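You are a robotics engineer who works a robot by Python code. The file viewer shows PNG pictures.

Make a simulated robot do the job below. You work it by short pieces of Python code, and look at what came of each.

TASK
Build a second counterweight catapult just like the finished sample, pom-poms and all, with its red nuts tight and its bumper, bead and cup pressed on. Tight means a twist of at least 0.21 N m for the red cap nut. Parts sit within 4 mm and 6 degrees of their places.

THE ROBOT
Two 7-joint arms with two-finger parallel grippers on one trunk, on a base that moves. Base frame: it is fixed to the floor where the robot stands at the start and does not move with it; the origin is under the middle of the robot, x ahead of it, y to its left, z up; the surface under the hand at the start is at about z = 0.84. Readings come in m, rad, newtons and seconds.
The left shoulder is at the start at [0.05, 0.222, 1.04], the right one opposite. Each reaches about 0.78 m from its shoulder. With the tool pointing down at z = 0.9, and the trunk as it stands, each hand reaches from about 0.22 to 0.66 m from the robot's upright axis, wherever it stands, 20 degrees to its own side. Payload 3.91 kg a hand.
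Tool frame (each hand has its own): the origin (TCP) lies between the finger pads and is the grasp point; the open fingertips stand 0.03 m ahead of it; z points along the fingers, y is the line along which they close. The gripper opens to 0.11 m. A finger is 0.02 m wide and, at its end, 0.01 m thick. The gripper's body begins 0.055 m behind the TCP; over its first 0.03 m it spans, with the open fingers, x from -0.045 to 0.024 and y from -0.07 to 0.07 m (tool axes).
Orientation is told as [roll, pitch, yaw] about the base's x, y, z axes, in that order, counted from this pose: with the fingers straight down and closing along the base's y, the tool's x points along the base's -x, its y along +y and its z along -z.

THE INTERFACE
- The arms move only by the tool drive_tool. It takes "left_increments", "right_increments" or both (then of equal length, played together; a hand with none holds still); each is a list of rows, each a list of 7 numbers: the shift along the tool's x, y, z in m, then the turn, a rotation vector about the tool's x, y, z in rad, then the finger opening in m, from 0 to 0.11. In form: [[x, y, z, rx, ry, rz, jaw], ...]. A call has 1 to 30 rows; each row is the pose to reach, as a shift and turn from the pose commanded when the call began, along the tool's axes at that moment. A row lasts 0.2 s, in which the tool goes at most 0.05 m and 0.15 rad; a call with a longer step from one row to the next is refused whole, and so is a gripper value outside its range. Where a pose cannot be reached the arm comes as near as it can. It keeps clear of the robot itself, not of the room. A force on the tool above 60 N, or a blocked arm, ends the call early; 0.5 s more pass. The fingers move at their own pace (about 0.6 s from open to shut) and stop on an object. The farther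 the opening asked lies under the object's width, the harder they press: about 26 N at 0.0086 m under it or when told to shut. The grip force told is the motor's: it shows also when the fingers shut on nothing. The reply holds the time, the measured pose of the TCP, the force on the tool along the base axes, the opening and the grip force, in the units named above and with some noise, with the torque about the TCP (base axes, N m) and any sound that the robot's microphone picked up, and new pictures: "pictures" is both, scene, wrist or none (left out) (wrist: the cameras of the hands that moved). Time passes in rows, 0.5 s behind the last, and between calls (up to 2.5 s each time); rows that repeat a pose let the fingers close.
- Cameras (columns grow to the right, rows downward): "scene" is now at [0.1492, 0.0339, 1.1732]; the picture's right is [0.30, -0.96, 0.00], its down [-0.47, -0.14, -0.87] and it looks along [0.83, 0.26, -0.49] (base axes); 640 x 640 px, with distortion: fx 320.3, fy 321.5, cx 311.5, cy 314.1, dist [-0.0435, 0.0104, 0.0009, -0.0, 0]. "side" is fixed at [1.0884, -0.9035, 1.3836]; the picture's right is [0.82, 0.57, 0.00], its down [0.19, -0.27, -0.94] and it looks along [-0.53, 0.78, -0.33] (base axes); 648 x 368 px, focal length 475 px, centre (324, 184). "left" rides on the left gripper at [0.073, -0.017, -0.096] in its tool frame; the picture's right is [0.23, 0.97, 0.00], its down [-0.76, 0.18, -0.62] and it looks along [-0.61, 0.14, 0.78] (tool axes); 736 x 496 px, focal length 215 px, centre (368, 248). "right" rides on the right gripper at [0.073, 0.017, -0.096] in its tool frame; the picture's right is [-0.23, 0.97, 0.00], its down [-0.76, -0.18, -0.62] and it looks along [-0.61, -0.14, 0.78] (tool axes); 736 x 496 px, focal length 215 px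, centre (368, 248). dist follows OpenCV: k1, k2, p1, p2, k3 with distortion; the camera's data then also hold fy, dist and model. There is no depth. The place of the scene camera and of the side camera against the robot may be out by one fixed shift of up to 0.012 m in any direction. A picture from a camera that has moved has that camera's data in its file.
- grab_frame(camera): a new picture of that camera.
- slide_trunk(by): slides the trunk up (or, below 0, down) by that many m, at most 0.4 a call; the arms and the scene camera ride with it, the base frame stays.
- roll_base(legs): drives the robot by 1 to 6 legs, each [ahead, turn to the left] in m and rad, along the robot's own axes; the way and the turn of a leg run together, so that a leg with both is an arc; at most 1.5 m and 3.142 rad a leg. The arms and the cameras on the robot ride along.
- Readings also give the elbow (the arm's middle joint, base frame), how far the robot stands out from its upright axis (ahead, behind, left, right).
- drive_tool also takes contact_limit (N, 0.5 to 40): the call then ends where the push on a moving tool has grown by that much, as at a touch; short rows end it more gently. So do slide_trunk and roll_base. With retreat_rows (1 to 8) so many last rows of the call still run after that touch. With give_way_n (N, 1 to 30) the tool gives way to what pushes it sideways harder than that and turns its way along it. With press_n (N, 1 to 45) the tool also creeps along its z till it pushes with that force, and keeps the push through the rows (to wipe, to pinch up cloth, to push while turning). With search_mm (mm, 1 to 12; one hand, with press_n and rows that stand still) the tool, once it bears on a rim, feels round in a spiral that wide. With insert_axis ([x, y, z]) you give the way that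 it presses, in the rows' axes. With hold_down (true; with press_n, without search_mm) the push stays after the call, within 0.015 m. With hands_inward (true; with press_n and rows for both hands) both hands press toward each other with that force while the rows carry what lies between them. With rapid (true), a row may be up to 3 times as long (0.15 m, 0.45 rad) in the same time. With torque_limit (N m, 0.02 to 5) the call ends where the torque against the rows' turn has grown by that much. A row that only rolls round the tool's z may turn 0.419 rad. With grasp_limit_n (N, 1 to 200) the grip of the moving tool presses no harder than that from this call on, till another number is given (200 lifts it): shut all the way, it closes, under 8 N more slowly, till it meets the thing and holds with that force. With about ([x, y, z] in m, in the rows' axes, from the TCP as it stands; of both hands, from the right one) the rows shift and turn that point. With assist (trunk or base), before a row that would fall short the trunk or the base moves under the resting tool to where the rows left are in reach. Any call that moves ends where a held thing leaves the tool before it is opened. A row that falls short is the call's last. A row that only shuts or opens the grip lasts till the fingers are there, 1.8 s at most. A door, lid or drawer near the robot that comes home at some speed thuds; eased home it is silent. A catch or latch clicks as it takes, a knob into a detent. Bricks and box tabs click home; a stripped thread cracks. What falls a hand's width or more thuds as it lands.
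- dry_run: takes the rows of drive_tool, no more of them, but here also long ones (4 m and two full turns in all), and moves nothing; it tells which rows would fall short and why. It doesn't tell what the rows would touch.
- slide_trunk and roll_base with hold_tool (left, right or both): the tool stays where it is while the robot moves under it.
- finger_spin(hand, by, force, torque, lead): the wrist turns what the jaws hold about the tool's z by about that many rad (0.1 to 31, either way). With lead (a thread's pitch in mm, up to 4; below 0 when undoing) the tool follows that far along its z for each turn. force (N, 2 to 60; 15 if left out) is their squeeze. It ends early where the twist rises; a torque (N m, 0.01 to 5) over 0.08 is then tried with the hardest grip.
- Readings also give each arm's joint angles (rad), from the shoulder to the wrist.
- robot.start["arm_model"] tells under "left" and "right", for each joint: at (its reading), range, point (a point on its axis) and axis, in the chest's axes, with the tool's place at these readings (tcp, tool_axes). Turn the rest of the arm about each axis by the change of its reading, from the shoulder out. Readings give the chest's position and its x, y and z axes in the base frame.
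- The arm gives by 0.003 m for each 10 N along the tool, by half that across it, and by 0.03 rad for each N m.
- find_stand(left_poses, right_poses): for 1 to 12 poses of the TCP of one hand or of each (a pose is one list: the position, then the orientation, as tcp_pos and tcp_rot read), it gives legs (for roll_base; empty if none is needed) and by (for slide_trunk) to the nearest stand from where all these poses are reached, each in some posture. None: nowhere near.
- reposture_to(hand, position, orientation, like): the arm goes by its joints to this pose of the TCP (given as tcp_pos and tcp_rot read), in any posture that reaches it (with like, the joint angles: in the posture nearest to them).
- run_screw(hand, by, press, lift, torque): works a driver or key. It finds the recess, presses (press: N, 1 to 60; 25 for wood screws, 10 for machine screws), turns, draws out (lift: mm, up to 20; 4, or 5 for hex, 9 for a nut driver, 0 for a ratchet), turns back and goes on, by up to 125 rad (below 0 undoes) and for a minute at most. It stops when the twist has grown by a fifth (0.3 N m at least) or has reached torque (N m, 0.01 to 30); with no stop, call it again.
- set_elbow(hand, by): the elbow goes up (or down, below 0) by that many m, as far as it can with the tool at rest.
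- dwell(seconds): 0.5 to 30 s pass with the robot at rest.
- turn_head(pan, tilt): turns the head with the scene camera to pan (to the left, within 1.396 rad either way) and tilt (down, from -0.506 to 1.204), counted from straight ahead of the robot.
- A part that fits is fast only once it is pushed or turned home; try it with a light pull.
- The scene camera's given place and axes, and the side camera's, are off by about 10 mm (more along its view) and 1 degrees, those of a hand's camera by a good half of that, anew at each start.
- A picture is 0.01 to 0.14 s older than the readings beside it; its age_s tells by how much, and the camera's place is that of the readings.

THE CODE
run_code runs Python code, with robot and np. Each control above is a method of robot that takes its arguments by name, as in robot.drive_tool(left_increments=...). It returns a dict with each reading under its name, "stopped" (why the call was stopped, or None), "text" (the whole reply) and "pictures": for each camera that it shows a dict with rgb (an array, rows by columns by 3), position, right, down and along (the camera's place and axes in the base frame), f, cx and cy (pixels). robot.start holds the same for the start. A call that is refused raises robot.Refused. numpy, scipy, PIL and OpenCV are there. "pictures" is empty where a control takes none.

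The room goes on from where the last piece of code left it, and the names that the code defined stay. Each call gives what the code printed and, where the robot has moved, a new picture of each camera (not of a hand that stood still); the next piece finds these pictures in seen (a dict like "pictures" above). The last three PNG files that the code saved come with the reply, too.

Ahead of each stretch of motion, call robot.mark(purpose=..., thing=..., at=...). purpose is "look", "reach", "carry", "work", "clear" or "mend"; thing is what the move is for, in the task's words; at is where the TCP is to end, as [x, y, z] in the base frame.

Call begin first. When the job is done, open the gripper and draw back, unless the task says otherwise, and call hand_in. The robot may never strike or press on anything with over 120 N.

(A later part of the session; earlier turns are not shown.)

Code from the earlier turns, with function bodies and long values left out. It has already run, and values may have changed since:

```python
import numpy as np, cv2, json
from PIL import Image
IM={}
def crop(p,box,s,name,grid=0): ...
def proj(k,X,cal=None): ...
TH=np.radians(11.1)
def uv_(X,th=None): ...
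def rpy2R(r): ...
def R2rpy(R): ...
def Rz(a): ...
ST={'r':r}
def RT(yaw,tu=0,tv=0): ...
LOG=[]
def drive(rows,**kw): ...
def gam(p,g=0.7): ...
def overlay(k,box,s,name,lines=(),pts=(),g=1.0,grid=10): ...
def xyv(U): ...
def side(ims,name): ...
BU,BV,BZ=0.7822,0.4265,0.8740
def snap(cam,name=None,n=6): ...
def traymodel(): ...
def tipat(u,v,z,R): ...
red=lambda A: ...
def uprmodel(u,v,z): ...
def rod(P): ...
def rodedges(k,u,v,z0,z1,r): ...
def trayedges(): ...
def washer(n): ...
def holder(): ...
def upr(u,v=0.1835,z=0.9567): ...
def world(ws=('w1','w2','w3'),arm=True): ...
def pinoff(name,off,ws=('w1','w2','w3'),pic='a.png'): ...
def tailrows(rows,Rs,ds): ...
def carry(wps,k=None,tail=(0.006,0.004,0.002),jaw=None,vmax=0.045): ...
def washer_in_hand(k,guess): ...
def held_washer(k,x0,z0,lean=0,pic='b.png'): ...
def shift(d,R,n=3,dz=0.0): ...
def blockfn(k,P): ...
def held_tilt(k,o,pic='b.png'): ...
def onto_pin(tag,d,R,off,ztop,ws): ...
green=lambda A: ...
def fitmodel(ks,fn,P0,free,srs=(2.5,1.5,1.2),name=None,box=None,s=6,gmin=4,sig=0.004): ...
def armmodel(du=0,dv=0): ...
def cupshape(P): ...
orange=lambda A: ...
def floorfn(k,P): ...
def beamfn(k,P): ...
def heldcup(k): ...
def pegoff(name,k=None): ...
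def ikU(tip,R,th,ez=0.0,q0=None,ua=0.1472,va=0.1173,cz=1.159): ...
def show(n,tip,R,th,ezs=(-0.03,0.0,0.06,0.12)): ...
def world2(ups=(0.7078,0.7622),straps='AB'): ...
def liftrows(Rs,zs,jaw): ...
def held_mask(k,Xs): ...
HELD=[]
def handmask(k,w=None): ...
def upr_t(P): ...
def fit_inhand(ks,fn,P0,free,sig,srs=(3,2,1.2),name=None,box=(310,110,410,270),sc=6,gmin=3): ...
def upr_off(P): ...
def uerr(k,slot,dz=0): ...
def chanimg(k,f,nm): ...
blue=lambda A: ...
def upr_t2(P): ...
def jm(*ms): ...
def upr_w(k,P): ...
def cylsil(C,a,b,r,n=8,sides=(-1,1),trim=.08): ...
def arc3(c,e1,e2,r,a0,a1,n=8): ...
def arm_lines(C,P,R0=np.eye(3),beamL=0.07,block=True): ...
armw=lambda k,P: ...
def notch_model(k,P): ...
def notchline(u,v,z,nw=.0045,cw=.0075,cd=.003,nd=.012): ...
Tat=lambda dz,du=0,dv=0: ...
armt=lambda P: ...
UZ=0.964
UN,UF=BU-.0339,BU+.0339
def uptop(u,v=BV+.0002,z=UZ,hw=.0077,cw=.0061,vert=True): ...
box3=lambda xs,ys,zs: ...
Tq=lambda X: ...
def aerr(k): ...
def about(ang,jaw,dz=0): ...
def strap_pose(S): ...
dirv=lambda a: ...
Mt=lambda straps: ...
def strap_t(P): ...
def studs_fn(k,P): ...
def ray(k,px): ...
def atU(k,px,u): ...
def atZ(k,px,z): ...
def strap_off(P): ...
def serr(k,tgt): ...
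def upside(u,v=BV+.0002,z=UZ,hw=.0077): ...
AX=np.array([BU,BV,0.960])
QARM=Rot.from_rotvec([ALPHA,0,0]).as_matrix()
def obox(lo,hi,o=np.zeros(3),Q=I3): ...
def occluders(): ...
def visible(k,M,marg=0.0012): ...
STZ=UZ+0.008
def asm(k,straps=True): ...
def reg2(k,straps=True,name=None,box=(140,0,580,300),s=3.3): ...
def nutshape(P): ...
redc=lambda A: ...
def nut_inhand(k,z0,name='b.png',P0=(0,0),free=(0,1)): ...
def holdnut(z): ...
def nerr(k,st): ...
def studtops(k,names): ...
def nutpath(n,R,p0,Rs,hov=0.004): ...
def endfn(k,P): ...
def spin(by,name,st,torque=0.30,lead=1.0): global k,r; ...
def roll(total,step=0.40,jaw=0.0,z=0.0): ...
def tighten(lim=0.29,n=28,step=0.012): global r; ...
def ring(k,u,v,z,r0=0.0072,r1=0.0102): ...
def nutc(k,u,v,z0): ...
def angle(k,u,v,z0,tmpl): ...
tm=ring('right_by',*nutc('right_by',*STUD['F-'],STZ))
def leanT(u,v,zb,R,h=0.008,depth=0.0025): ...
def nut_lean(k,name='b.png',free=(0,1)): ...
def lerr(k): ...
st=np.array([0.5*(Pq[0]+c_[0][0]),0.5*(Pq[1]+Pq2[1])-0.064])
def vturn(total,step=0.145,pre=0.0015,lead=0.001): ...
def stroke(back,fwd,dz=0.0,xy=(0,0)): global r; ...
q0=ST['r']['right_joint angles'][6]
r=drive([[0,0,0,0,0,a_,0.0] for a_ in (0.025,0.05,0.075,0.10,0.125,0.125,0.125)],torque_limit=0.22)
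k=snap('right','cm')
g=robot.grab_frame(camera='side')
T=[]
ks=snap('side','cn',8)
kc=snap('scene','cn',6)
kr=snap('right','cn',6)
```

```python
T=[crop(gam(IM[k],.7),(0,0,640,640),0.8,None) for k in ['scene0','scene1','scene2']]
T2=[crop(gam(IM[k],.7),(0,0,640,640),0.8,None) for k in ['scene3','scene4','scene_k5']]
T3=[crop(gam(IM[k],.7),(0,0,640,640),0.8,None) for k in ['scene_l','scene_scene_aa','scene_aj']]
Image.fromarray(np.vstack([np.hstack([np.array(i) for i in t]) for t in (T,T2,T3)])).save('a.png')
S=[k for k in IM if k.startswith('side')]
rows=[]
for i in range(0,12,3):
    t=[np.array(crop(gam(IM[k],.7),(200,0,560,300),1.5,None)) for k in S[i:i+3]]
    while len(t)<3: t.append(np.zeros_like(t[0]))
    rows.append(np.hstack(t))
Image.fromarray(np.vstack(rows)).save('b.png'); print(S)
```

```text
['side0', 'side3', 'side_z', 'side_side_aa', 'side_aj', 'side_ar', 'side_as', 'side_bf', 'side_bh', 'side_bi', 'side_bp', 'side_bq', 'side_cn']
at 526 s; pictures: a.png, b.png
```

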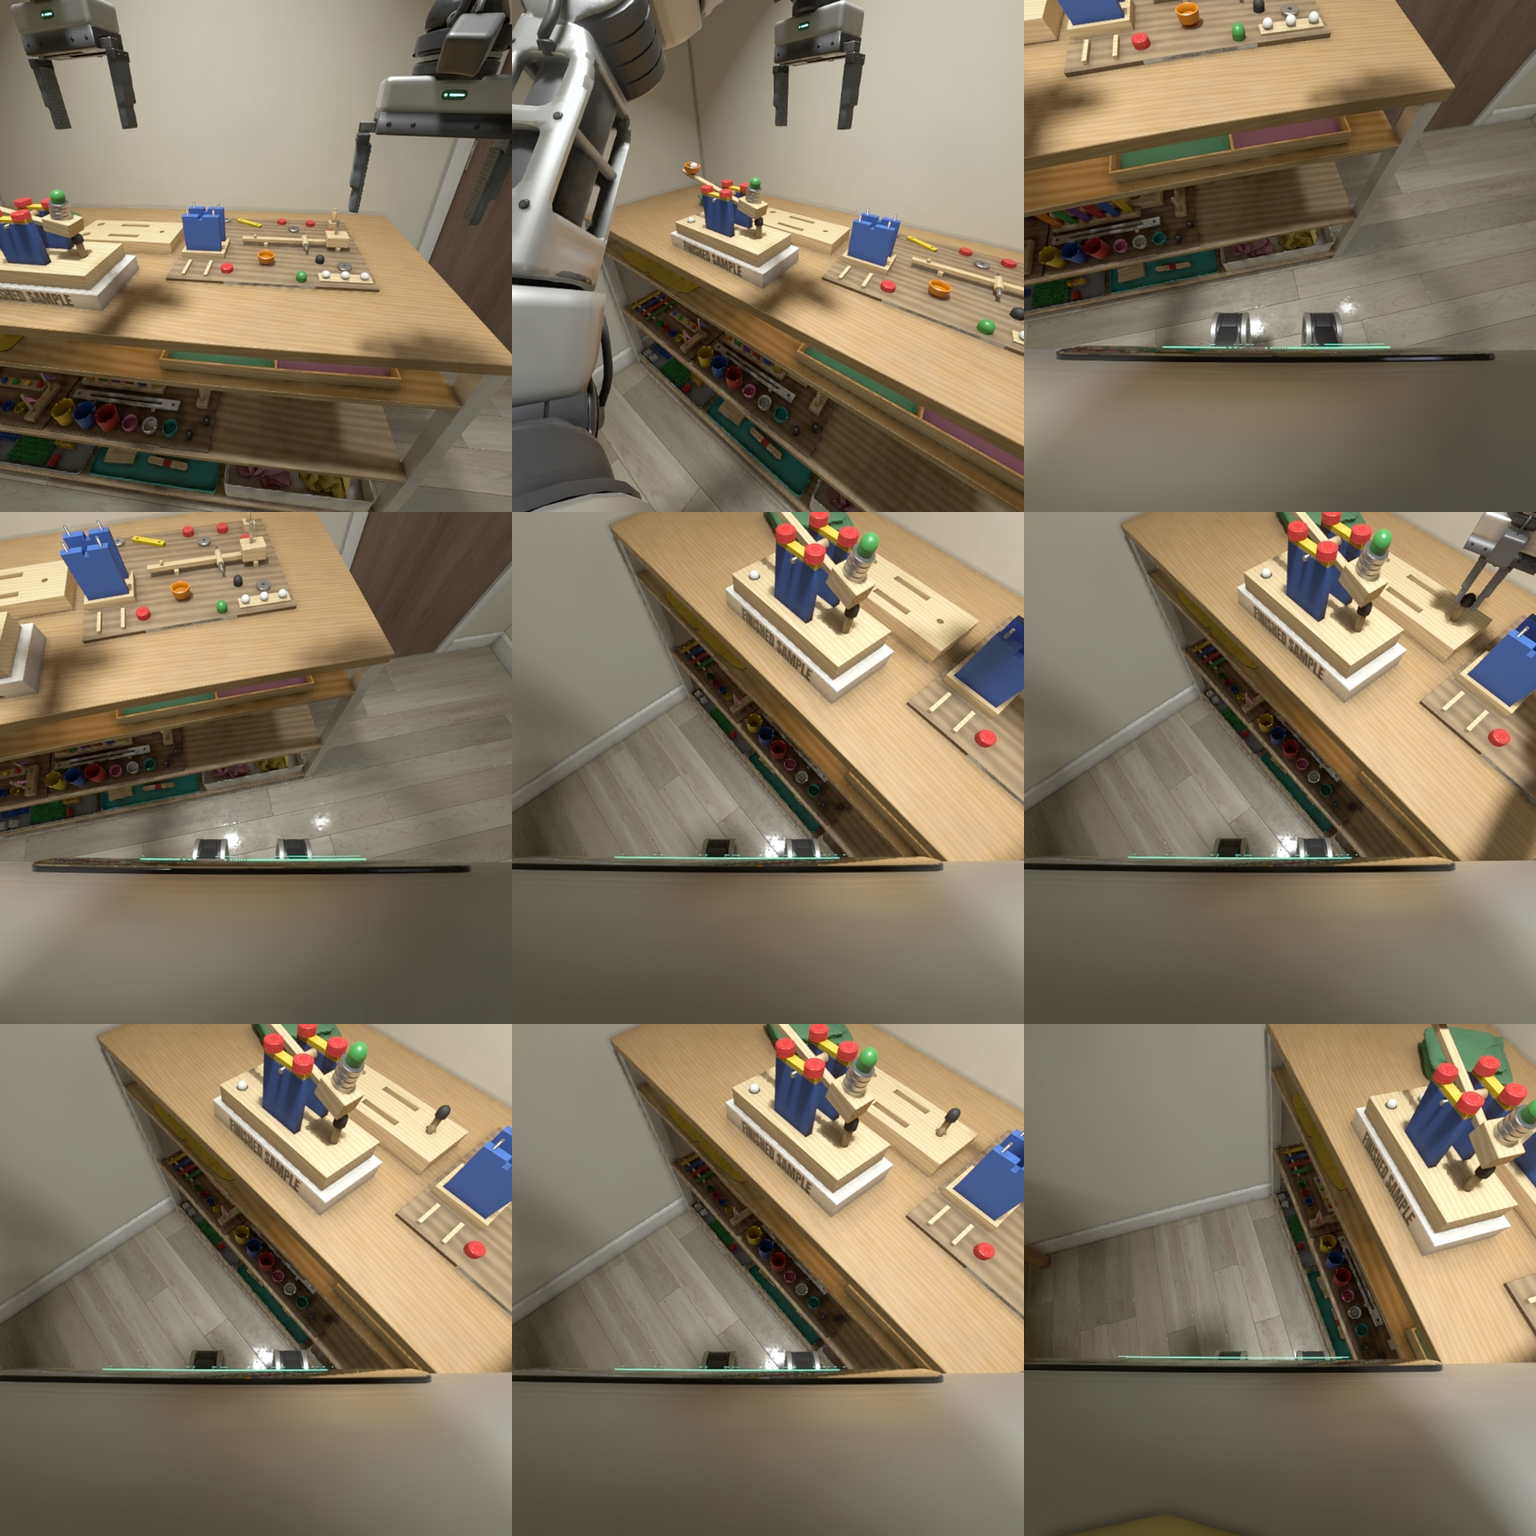

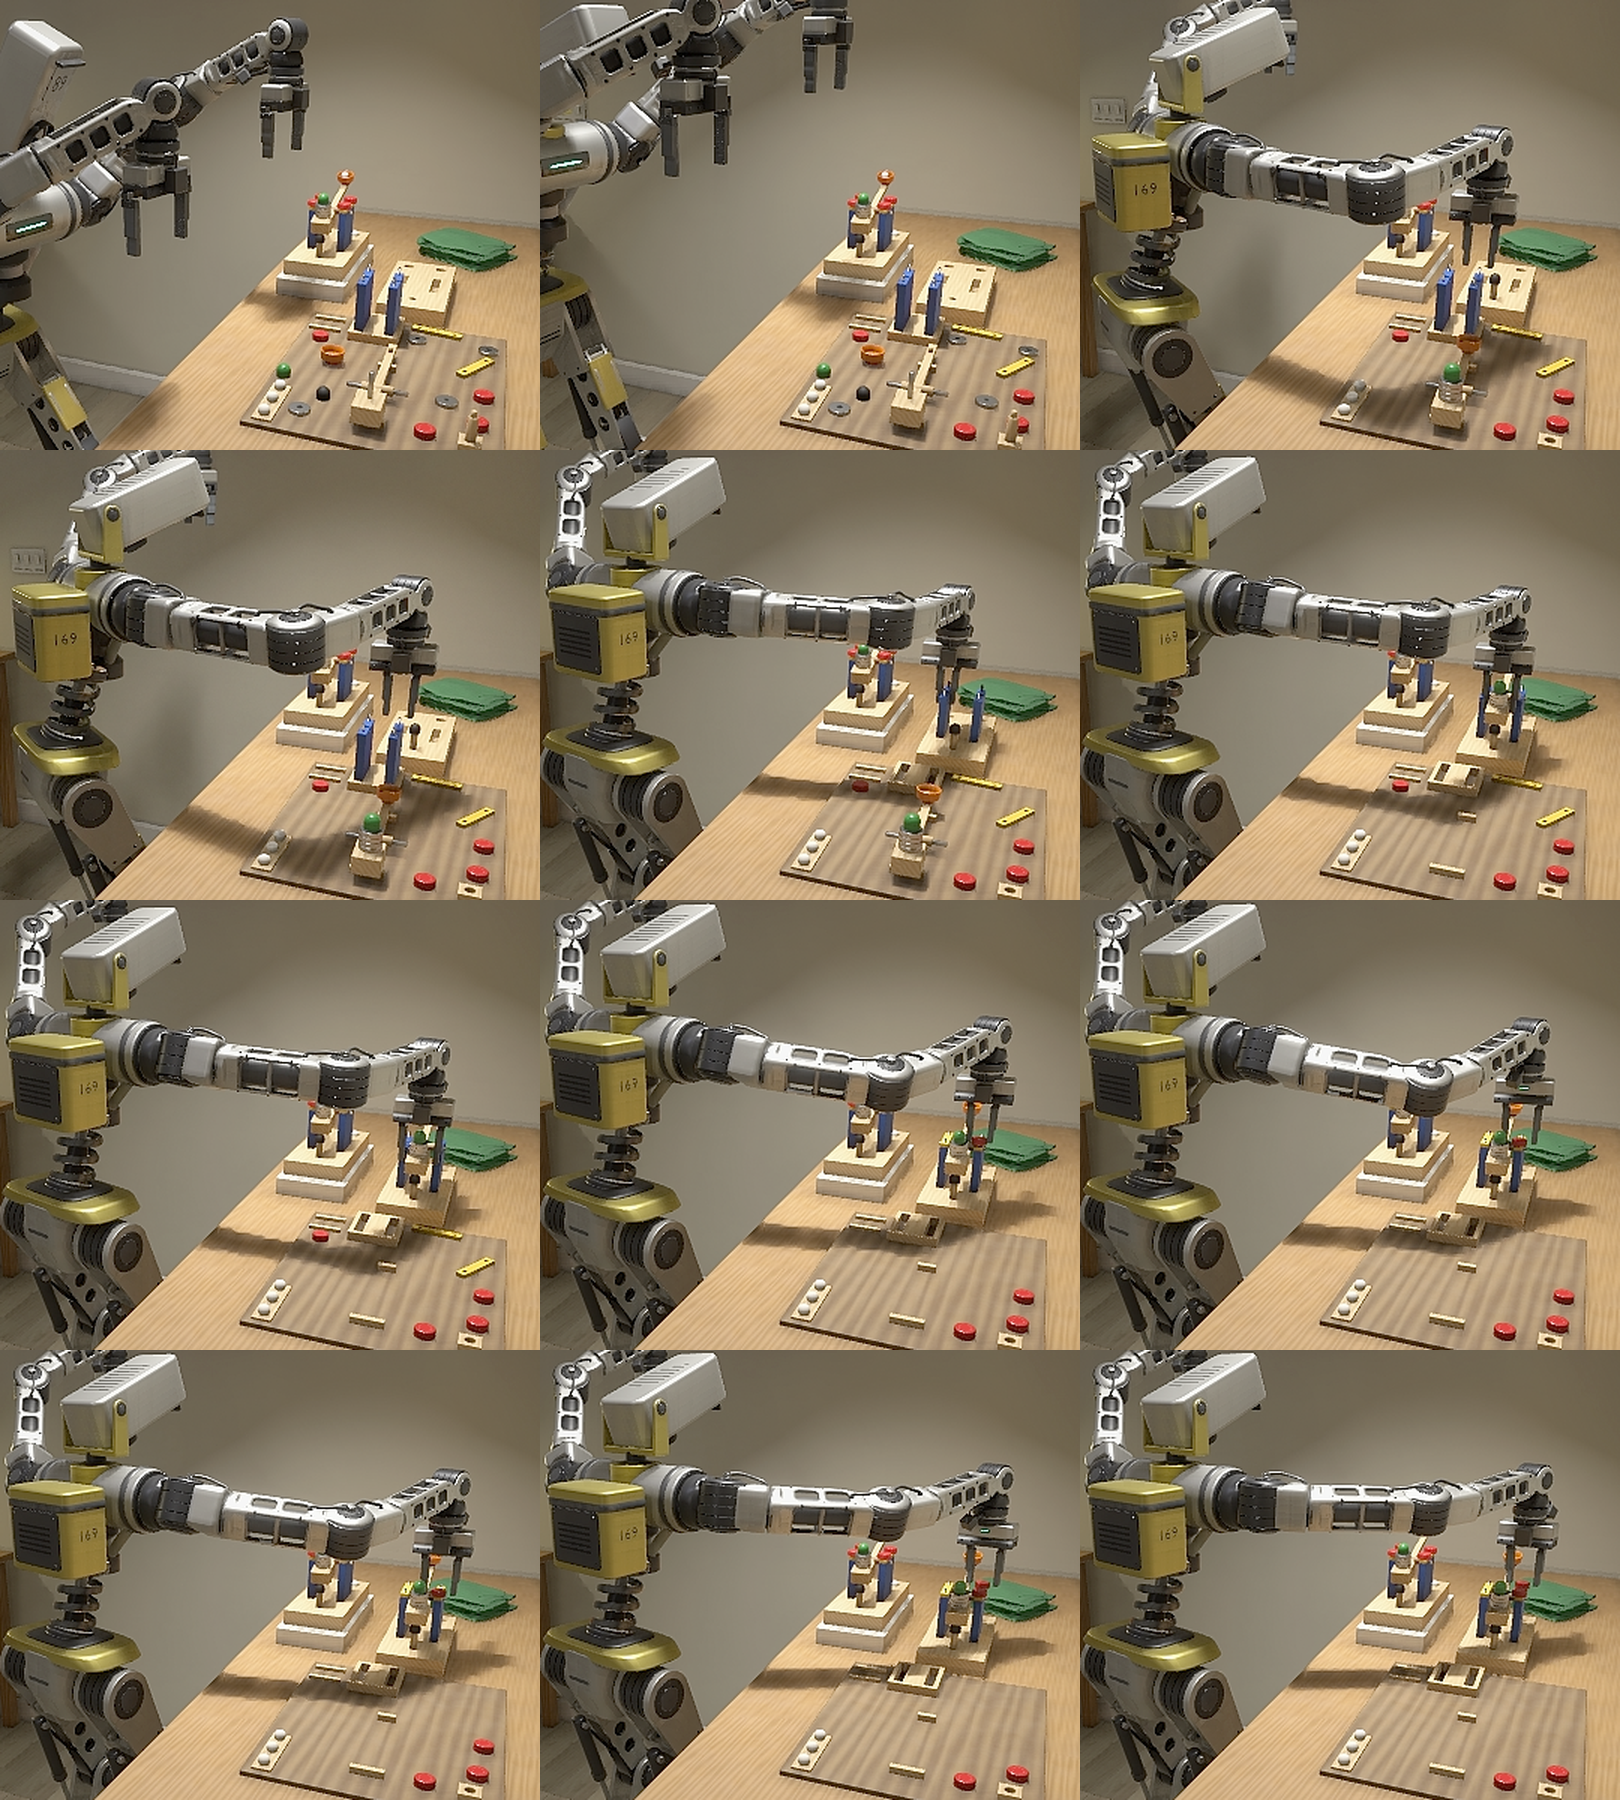

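```python
# hand boxes in the tool frame (z along fingers)
def HB(w=0.11):
    B=[]
    for s in (-1,1):
        y0=s*w/2
        B.append(((-.010,min(y0,y0+s*.010),0.010),(.010,max(y0,y0+s*.010),0.032)))
        B.append(((-.010,min(y0,y0+s*.017),-0.055),(.010,max(y0,y0+s*.017),0.010)))
    B.append(((-.024,-.068,-.078),(.024,.068,-.055)))   # rail
    B.append(((-.030,-.066,-.115),(.030,.066,-.078)))   # body
    B.append(((-.045,-.02,-.115),(-.024,.02,-.055)))    # box
    B.append(((.045,-.01,-.135),(.095,.045,-.085)))    # camera
    return B
def boxedges(lo,hi):
    c=np.array([[x,y,z] for x in (lo[0],hi[0]) for y in (lo[1],hi[1]) for z in (lo[2],hi[2])])
    return [c[[i,j]] for i in range(8) for j in range(i+1,8) if bin(i^j).count('1')==1]
def handov(k,p,R,w,s=6,half=45,g=.6,draw=True):
    L=[(e@R.T+p) for lo,hi in HB(w) for e in boxedges(lo,hi)]
    c=proj(k,p-0.09*R[:,2]).astype(int); box=(c[0]-half,c[1]-half,c[0]+half,c[1]+half)
    return overlay(k,box,s,None,L if draw else [],g=g,grid=20)
r0=robot.start
print(r0['right_tcp_pos'],r0['right_tcp_rot'],r0['left_tcp_pos'],r0['left_tcp_rot'])
pr,Rr=np.array(r0['right_tcp_pos']),rpy2R(r0['right_tcp_rot']); pl,Rl=np.array(r0['left_tcp_pos']),rpy2R(r0['left_tcp_rot'])
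A=[handov('side0',pr,Rr,.11,s=4,half=65,draw=d) for d in (0,1)]+[handov('side0',pl,Rl,.11,s=4,half=65,draw=0)]
Bq=[]
for k in ['side_z','side_side_aa','side_bp','side_bq','side_cn','side_bh']:
    p,R=IM[k]['tcp']; Bq.append(handov(k,p,R,IM[k]['w'],s=6.5,half=40,draw=0)); print(k,np.round(uv_(p),3),np.round(np.degrees(R2rpy(Rz(-TH)@R))))
Image.fromarray(np.vstack([np.hstack([np.array(i) for i in t]) for t in (A,Bq[:3],Bq[3:])])).save('a.png')
side([crop(gam(IM['scene0'],.6),(0,0,200,200),4,None,20),crop(gam(IM['scene0'],.6),(420,0,640,200),4,None,20)],'b.png')
```

```text
[0.462, -0.0594, 1.1079] [0.001, 0.0, -0.001] [0.4551, 0.3535, 1.1939] [0.0, -0.002, 0.002]
side_z [0.763 0.184 1.016] [  0.   0. -90.]
side_side_aa [0.763 0.184 1.016] [  0.   0. -90.]
side_bp [0.816 0.46  1.012] [-1. -0. 79.]
side_bq [0.815 0.46  1.012] [   1.    0. -101.]
side_cn [0.747 0.396 1.009] [ 0. -0. 98.]
side_bh [0.816 0.397 1.01 ] [-1. -0. 93.]
at 526 s; pictures: a.png, b.png
```

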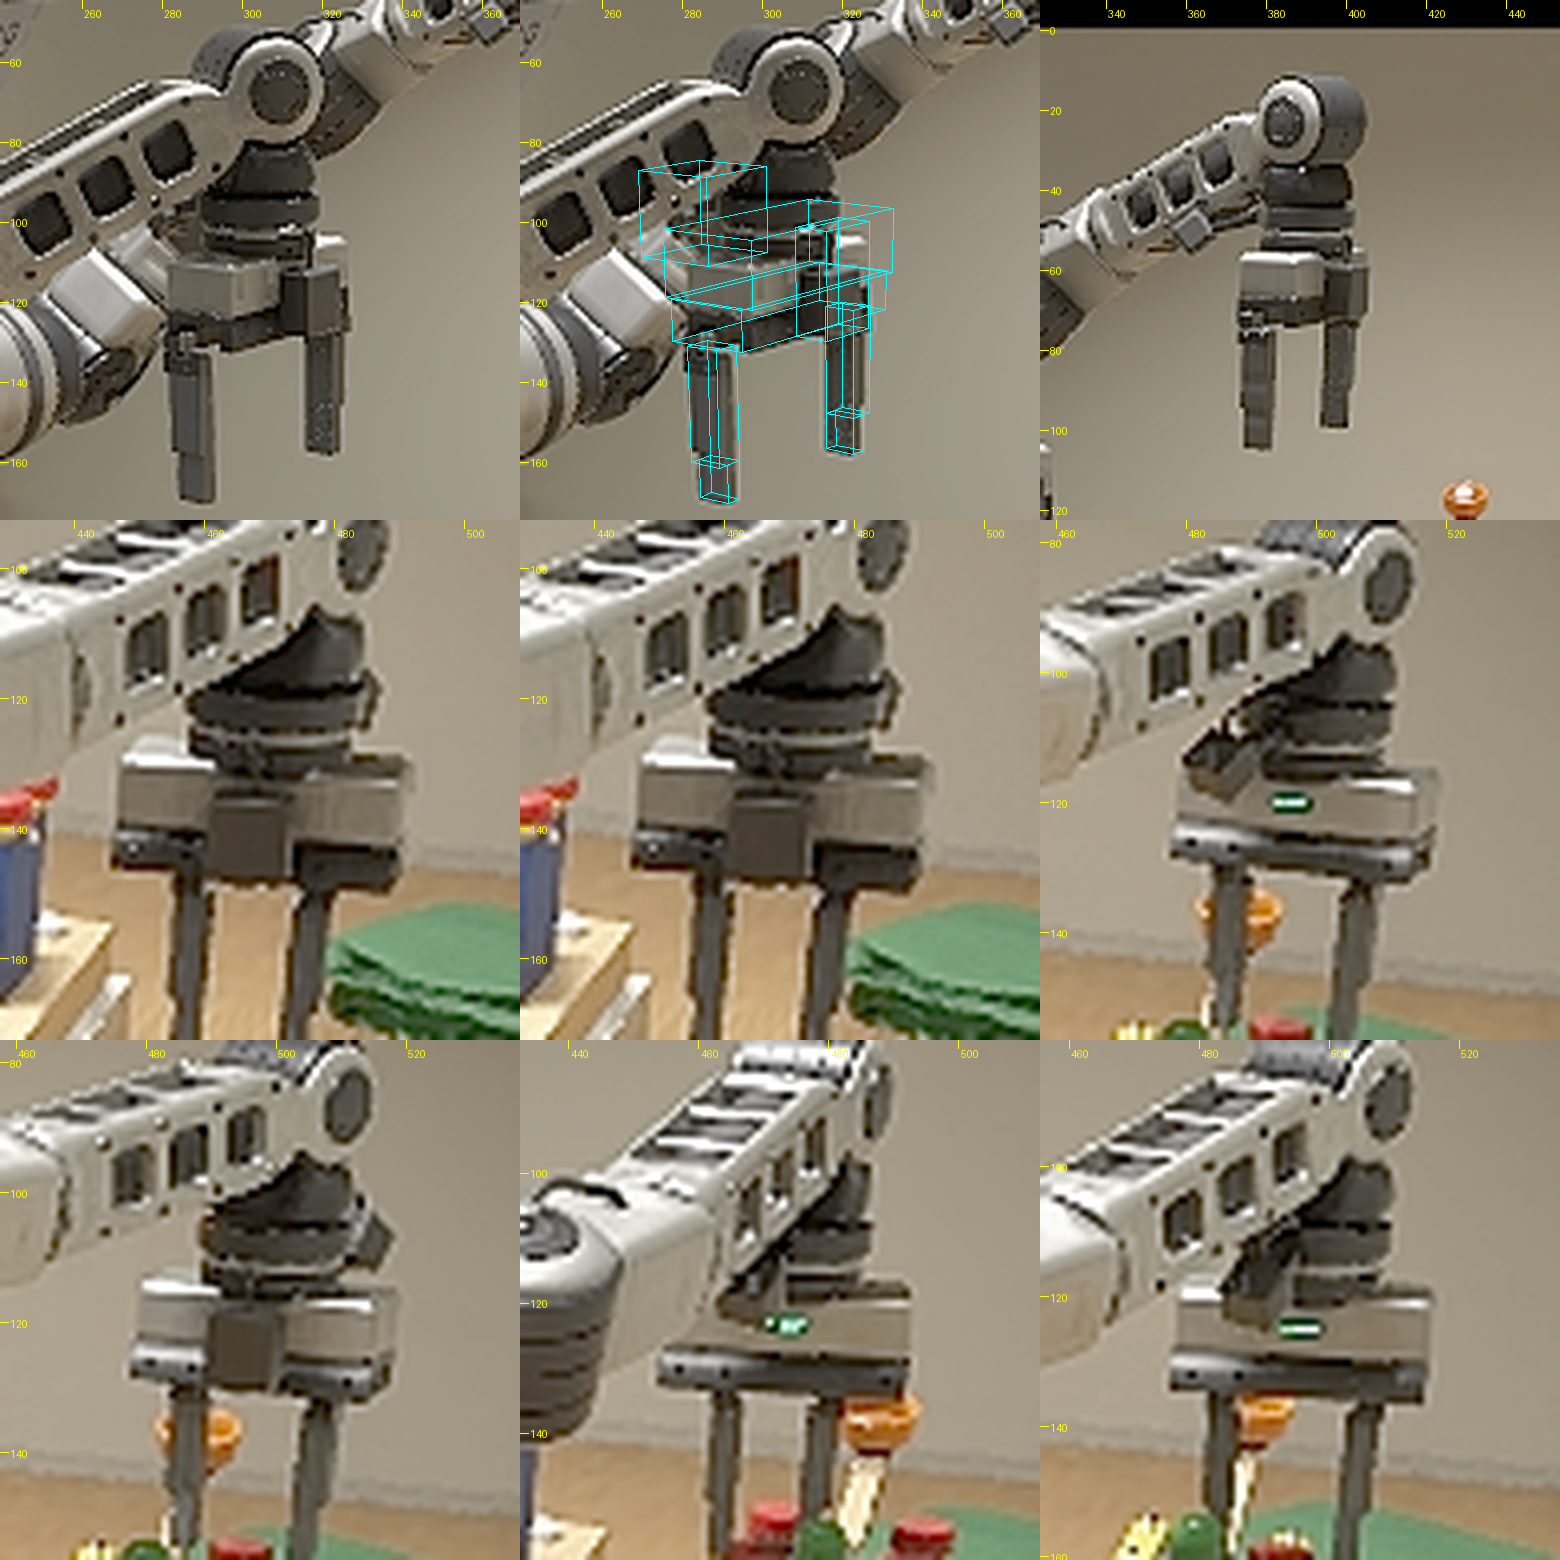

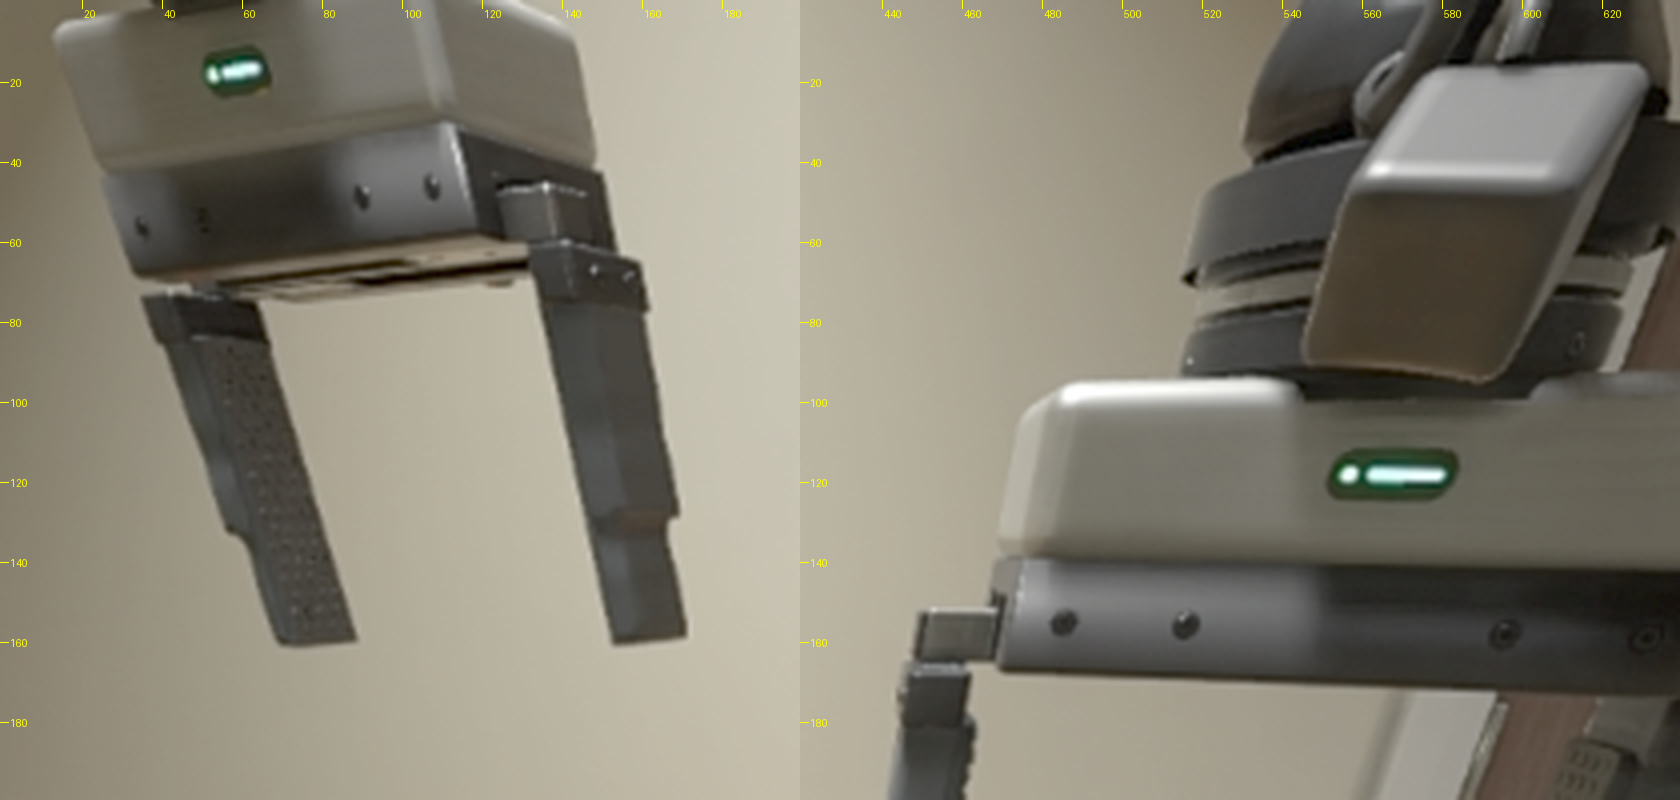

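```python
def HB(w=0.11):
    B=[]
    for s in (-1,1):
        y0=s*w/2
        B.append(((-.010,min(y0,y0+s*.010),0.010),(.010,max(y0,y0+s*.010),0.032)))
        B.append(((-.011,min(y0,y0+s*.017),-0.055),(.011,max(y0,y0+s*.017),0.010)))
    B.append(((-.024,-.057,-.106),(.025,.057,-.055)))   # body
    B.append(((-.046,-.017,-.10),(-.024,.017,-.056)))    # box
    B.append(((.06,-.002,-.145),(.105,.036,-.09)))    # camera
    B.append(((.03,-.002,-.16),(.07,.03,-.115)))    # bracket
    return B
print(AX,QARM)
k='right_cn'; reg2(k)
def cat_boxes(off=np.zeros(3),rot=0):
    Q=Rz(rot); c=np.array([BU,BV,0]); out=[]
    L=[obox((BU-.0647,BV-.1494,.84),(BU+.0647,BV+.1494,BZ))]
    for u in (UN,UF): L.append(obox((u-.0077,BV-.045,BZ),(u+.0077,BV+.045,UZ+.008)))
    L+=[obox((-.007,-.054,-.006),(.007,.172,.005),AX,QARM),obox((-.0207,-.109,-.006),(.0207,-.054,.023),AX,QARM),obox((-.016,-.093,.02),(.016,-.061,.078),AX,QARM),
        obox((-.046,-.004,-.004),(.046,.004,.004),AX,QARM),obox((-.0205,.116,.005),(.0205,.157,.033),AX,QARM)]
    for u in (UN,UF):
        for v in (.395,.459): L.append(obox((u-.015,v-.015,UZ+.008),(u+.015,v+.015,UZ+.022)))
    for lo,hi,o,q in L: out.append((lo,hi,Q@(o-c)+c+off,Q@q))
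    return out
def boxlines(Bs): return [xyv(e@q.T+o) for lo,hi,o,q in Bs for e in boxedges(lo,hi)]
OURS=cat_boxes(); SAMP=cat_boxes(np.array([-.217,.078,.04]))
overlay(k,(200,0,736,400),3,'a.png',boxlines(OURS)+boxlines(SAMP),g=.8,grid=20)
overlay('scene_cn',(380,0,640,320),4,'b.png',boxlines(OURS)+boxlines(SAMP),g=.8,grid=20)
A=[handov('side0',pr,Rr,.11,s=4,half=65)]
for kk in ['side_bq','side_bh']:
    p,R=IM[kk]['tcp']; A.append(handov(kk,p,R,IM[kk]['w'],s=6.5,half=40))
side(A,'c.png')
```

```text
[0.7822 0.4265 0.96  ] [[ 1.      0.      0.    ]
 [ 0.      0.9724 -0.2334]
 [ 0.      0.2334  0.9724]]
reg right_cn n 117 med px 0.08 inl 1.0 shift [-0.2 -0.8 -0.9] [-0.12  0.02  0.11]
at 526 s; pictures: a.png, b.png, c.png
```

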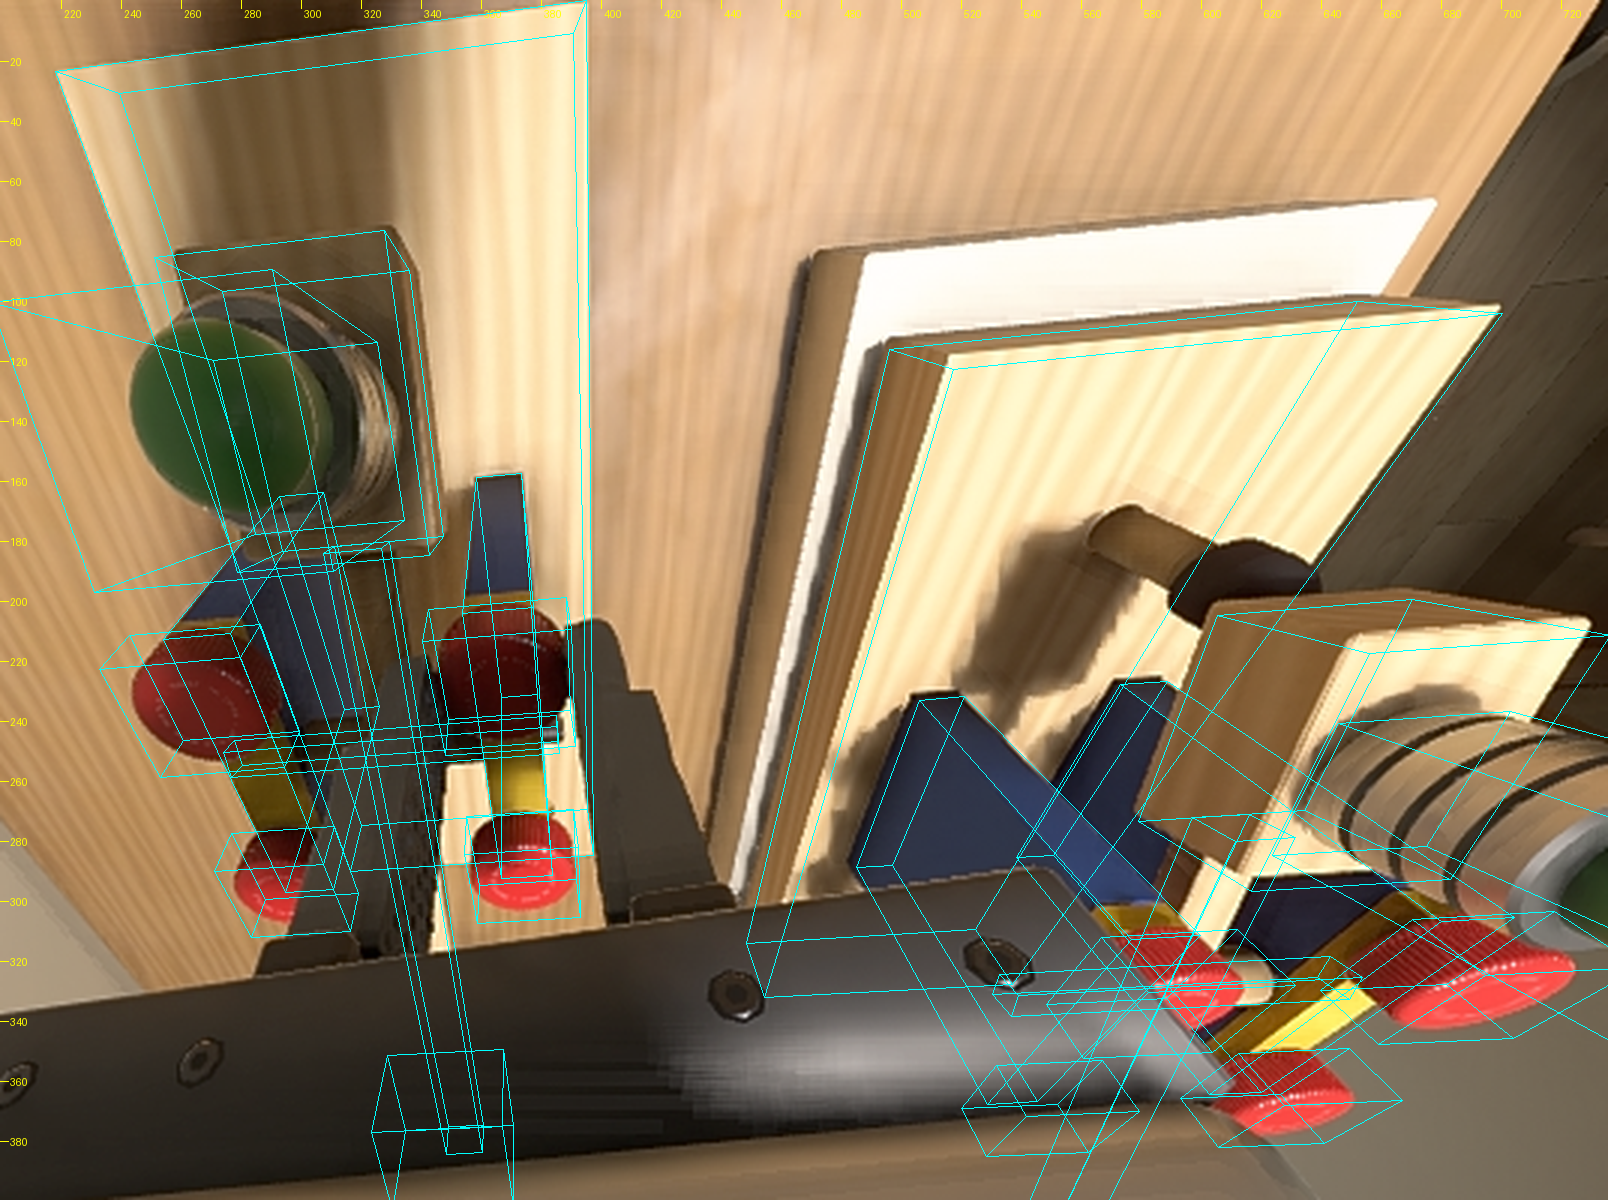

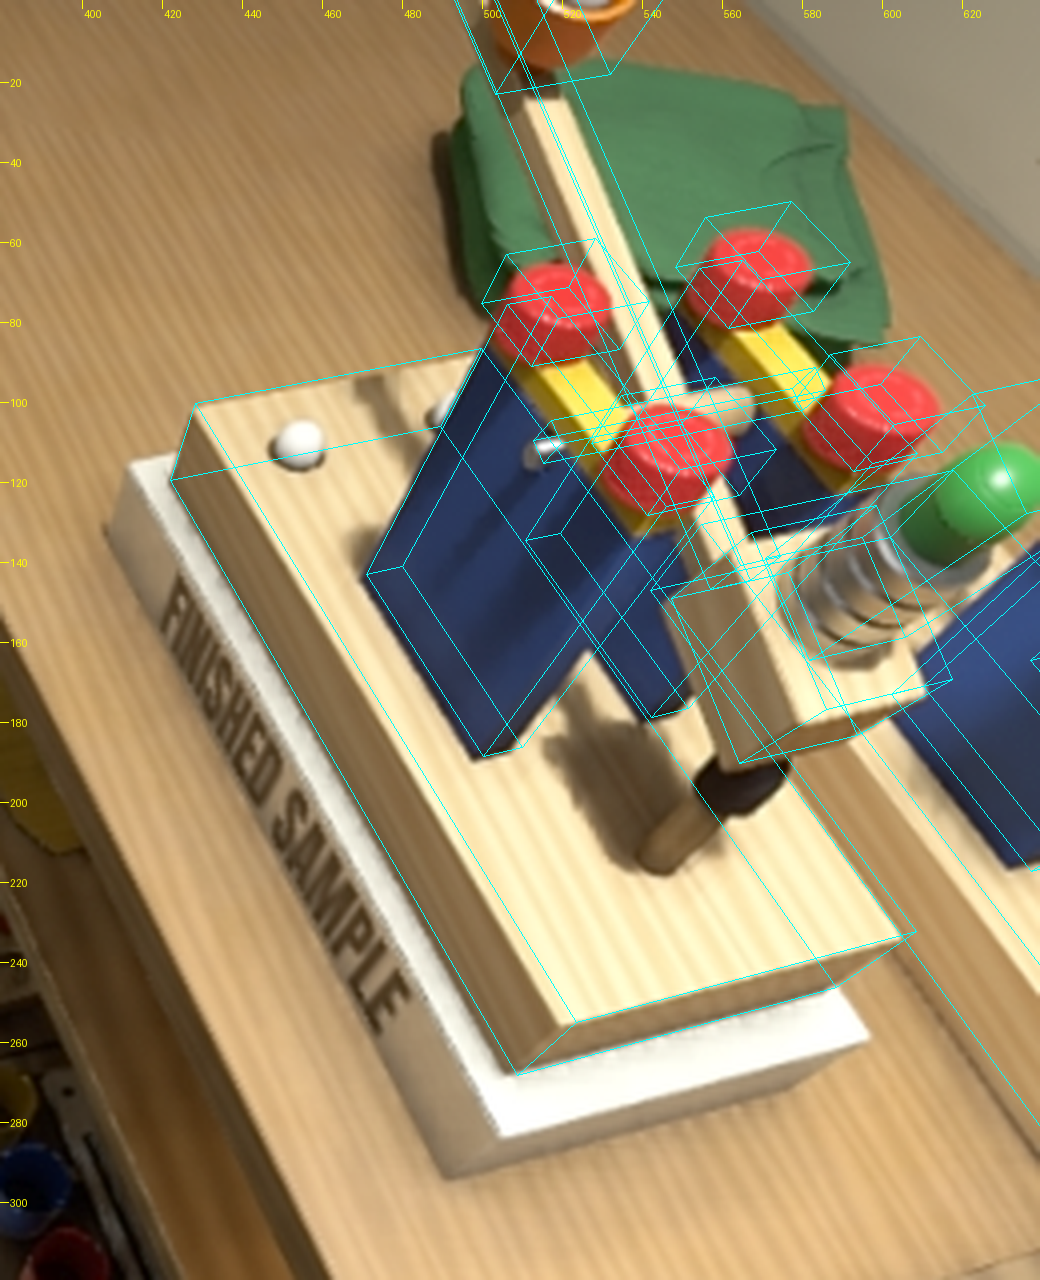

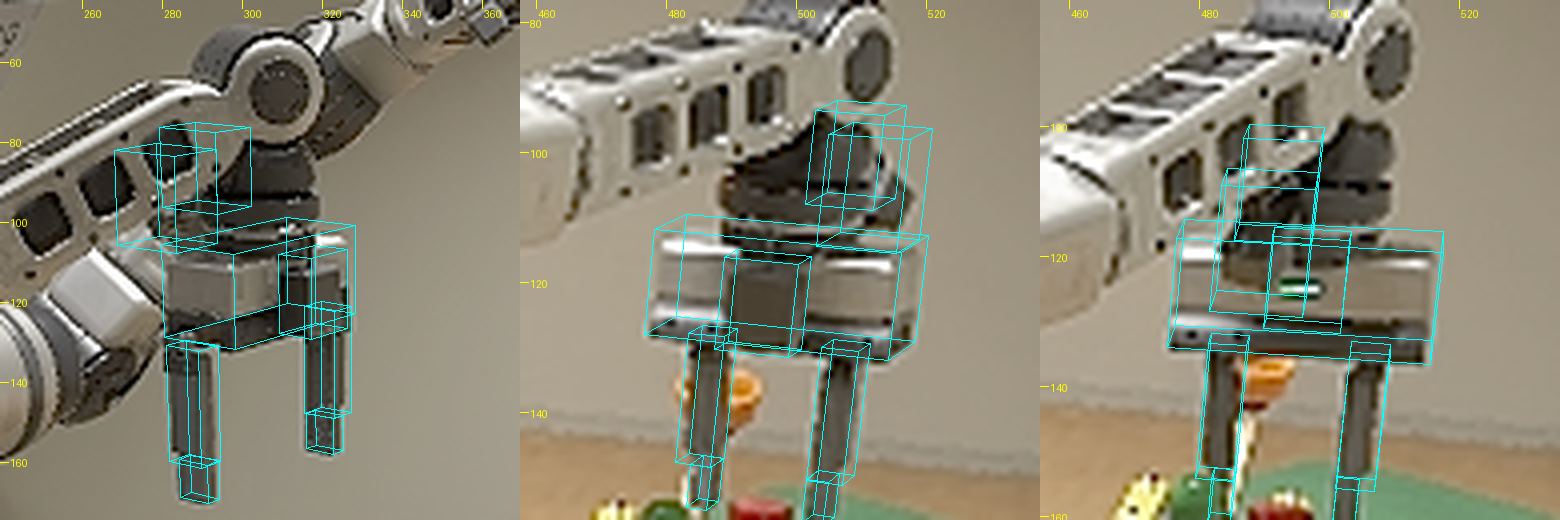

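```python
def boxpts(lo,hi,d=0.006):
    g=[np.linspace(a,b,max(2,int(np.ceil((b-a)/d))+1)) for a,b in zip(lo,hi)]
    X=np.stack(np.meshgrid(*g,indexing='ij'),-1).reshape(-1,3)
    on=((np.abs(X-lo)<1e-9)|(np.abs(X-hi)<1e-9)).any(1); return X[on]
def handpts(w):
    B=HB(w); F=np.vstack([boxpts(np.array(lo),np.array(hi)) for lo,hi in B[:4]]); H=np.vstack([boxpts(np.array(lo),np.array(hi),.008) for lo,hi in B[4:]])
    t=np.linspace(0,2*np.pi,24,endpoint=False)
    C=np.vstack([np.c_[.04*np.cos(t),.04*np.sin(t),np.full(24,z)] for z in np.arange(-.106,-.23,-.01)])
    return F,np.vstack([H,C])
def sdf(X,Bs):
    D=[]
    for lo,hi,o,q in Bs:
        Y=(X-o)@q; d=np.maximum(lo-Y,Y-hi); D.append(np.linalg.norm(np.maximum(d,0),axis=1)+np.minimum(d.max(1),0))
    return np.array(D)
CLOTH=[obox((.74,.68,.84),(1.0,.98,.90))]
NAMES=['base','upN','upF','beam','block','bead','axle','cup','n1','n2','n3','n4']
OBS=OURS+SAMP+[obox((.47,.33,.84),(.645,.68,.88))]+CLOTH; ON=NAMES+['S'+n for n in NAMES]+['plinth','cloth']
HP={}
def clear(p,R,w=0.024,skipbase=True):
    "p: TCP in table frame, R: base-frame rotation"
    if w not in HP: HP[w]=handpts(w)
    F,H=HP[w]; Q=Rz(-TH)@R; DF=sdf(F@Q.T+p,OBS).min(1); DH=sdf(H@Q.T+p,OBS).min(1)
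    fb=DF[0]; 
    if skipbase: DF[0]=1
    D=np.minimum(DF,DH); return D,fb
def armclear(pts,th,ua,va,cz):
    X=(pts@Rz(th).T)+np.array([ua,va,cz])
    s=np.linspace(0,1,25)[:,None]
    fa=X[3]+(X[5]-X[3])*s; up=X[1]+(X[3]-X[1])*s
    rad=np.r_[.06-.02*np.minimum(1,s[:,0]*3),np.full(25,.06)]
    D=(sdf(np.vstack([fa,up]),OBS)-rad).min(1); return D,X
def RA(az,lean,yaw):
    "top of the tool leans by lean toward azimuth az; yaw as in RT"
    a=np.radians(az); return RT(yaw,-lean*np.cos(a),-lean*np.sin(a))
BZT=0.0275   # ball centre ahead of TCP
def place(uv,R,w=0.024,gap=0.002):
    Q=Rz(-TH)@R; F=handpts(w)[0] if w not in HP else HP[w][0]
    low=((F-[0,0,BZT])@Q.T)[:,2].min(); zb=BZ+gap-low
    return np.array([uv[0],uv[1],zb])-Q[:,2]*BZT,zb
DN,DFAR=(0.7473,0.541),(0.8171,0.541)
res=[]
for nm,uv,azs in (('near',DN,range(100,231,10)),('far',DFAR,range(-50,91,10))):
    for az in azs:
        for lean in (15,20,25,30,35,40):
            for yaw in range(-280,60,10):
                R=RA(az,lean,yaw); Q=Rz(-TH)@R
                if abs(Q[2,1])>0.45: continue
                p,zb=place(uv,R); D,fb=clear(p,R)
                if D.min()>0.010: res.append((nm,az,lean,yaw,D.min(),ON[D.argmin()],np.degrees(np.arcsin(Q[2,1])),zb,p))
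print(len(res))
```

```text
377
at 526 s; pictures: none, as the robot has not moved
```

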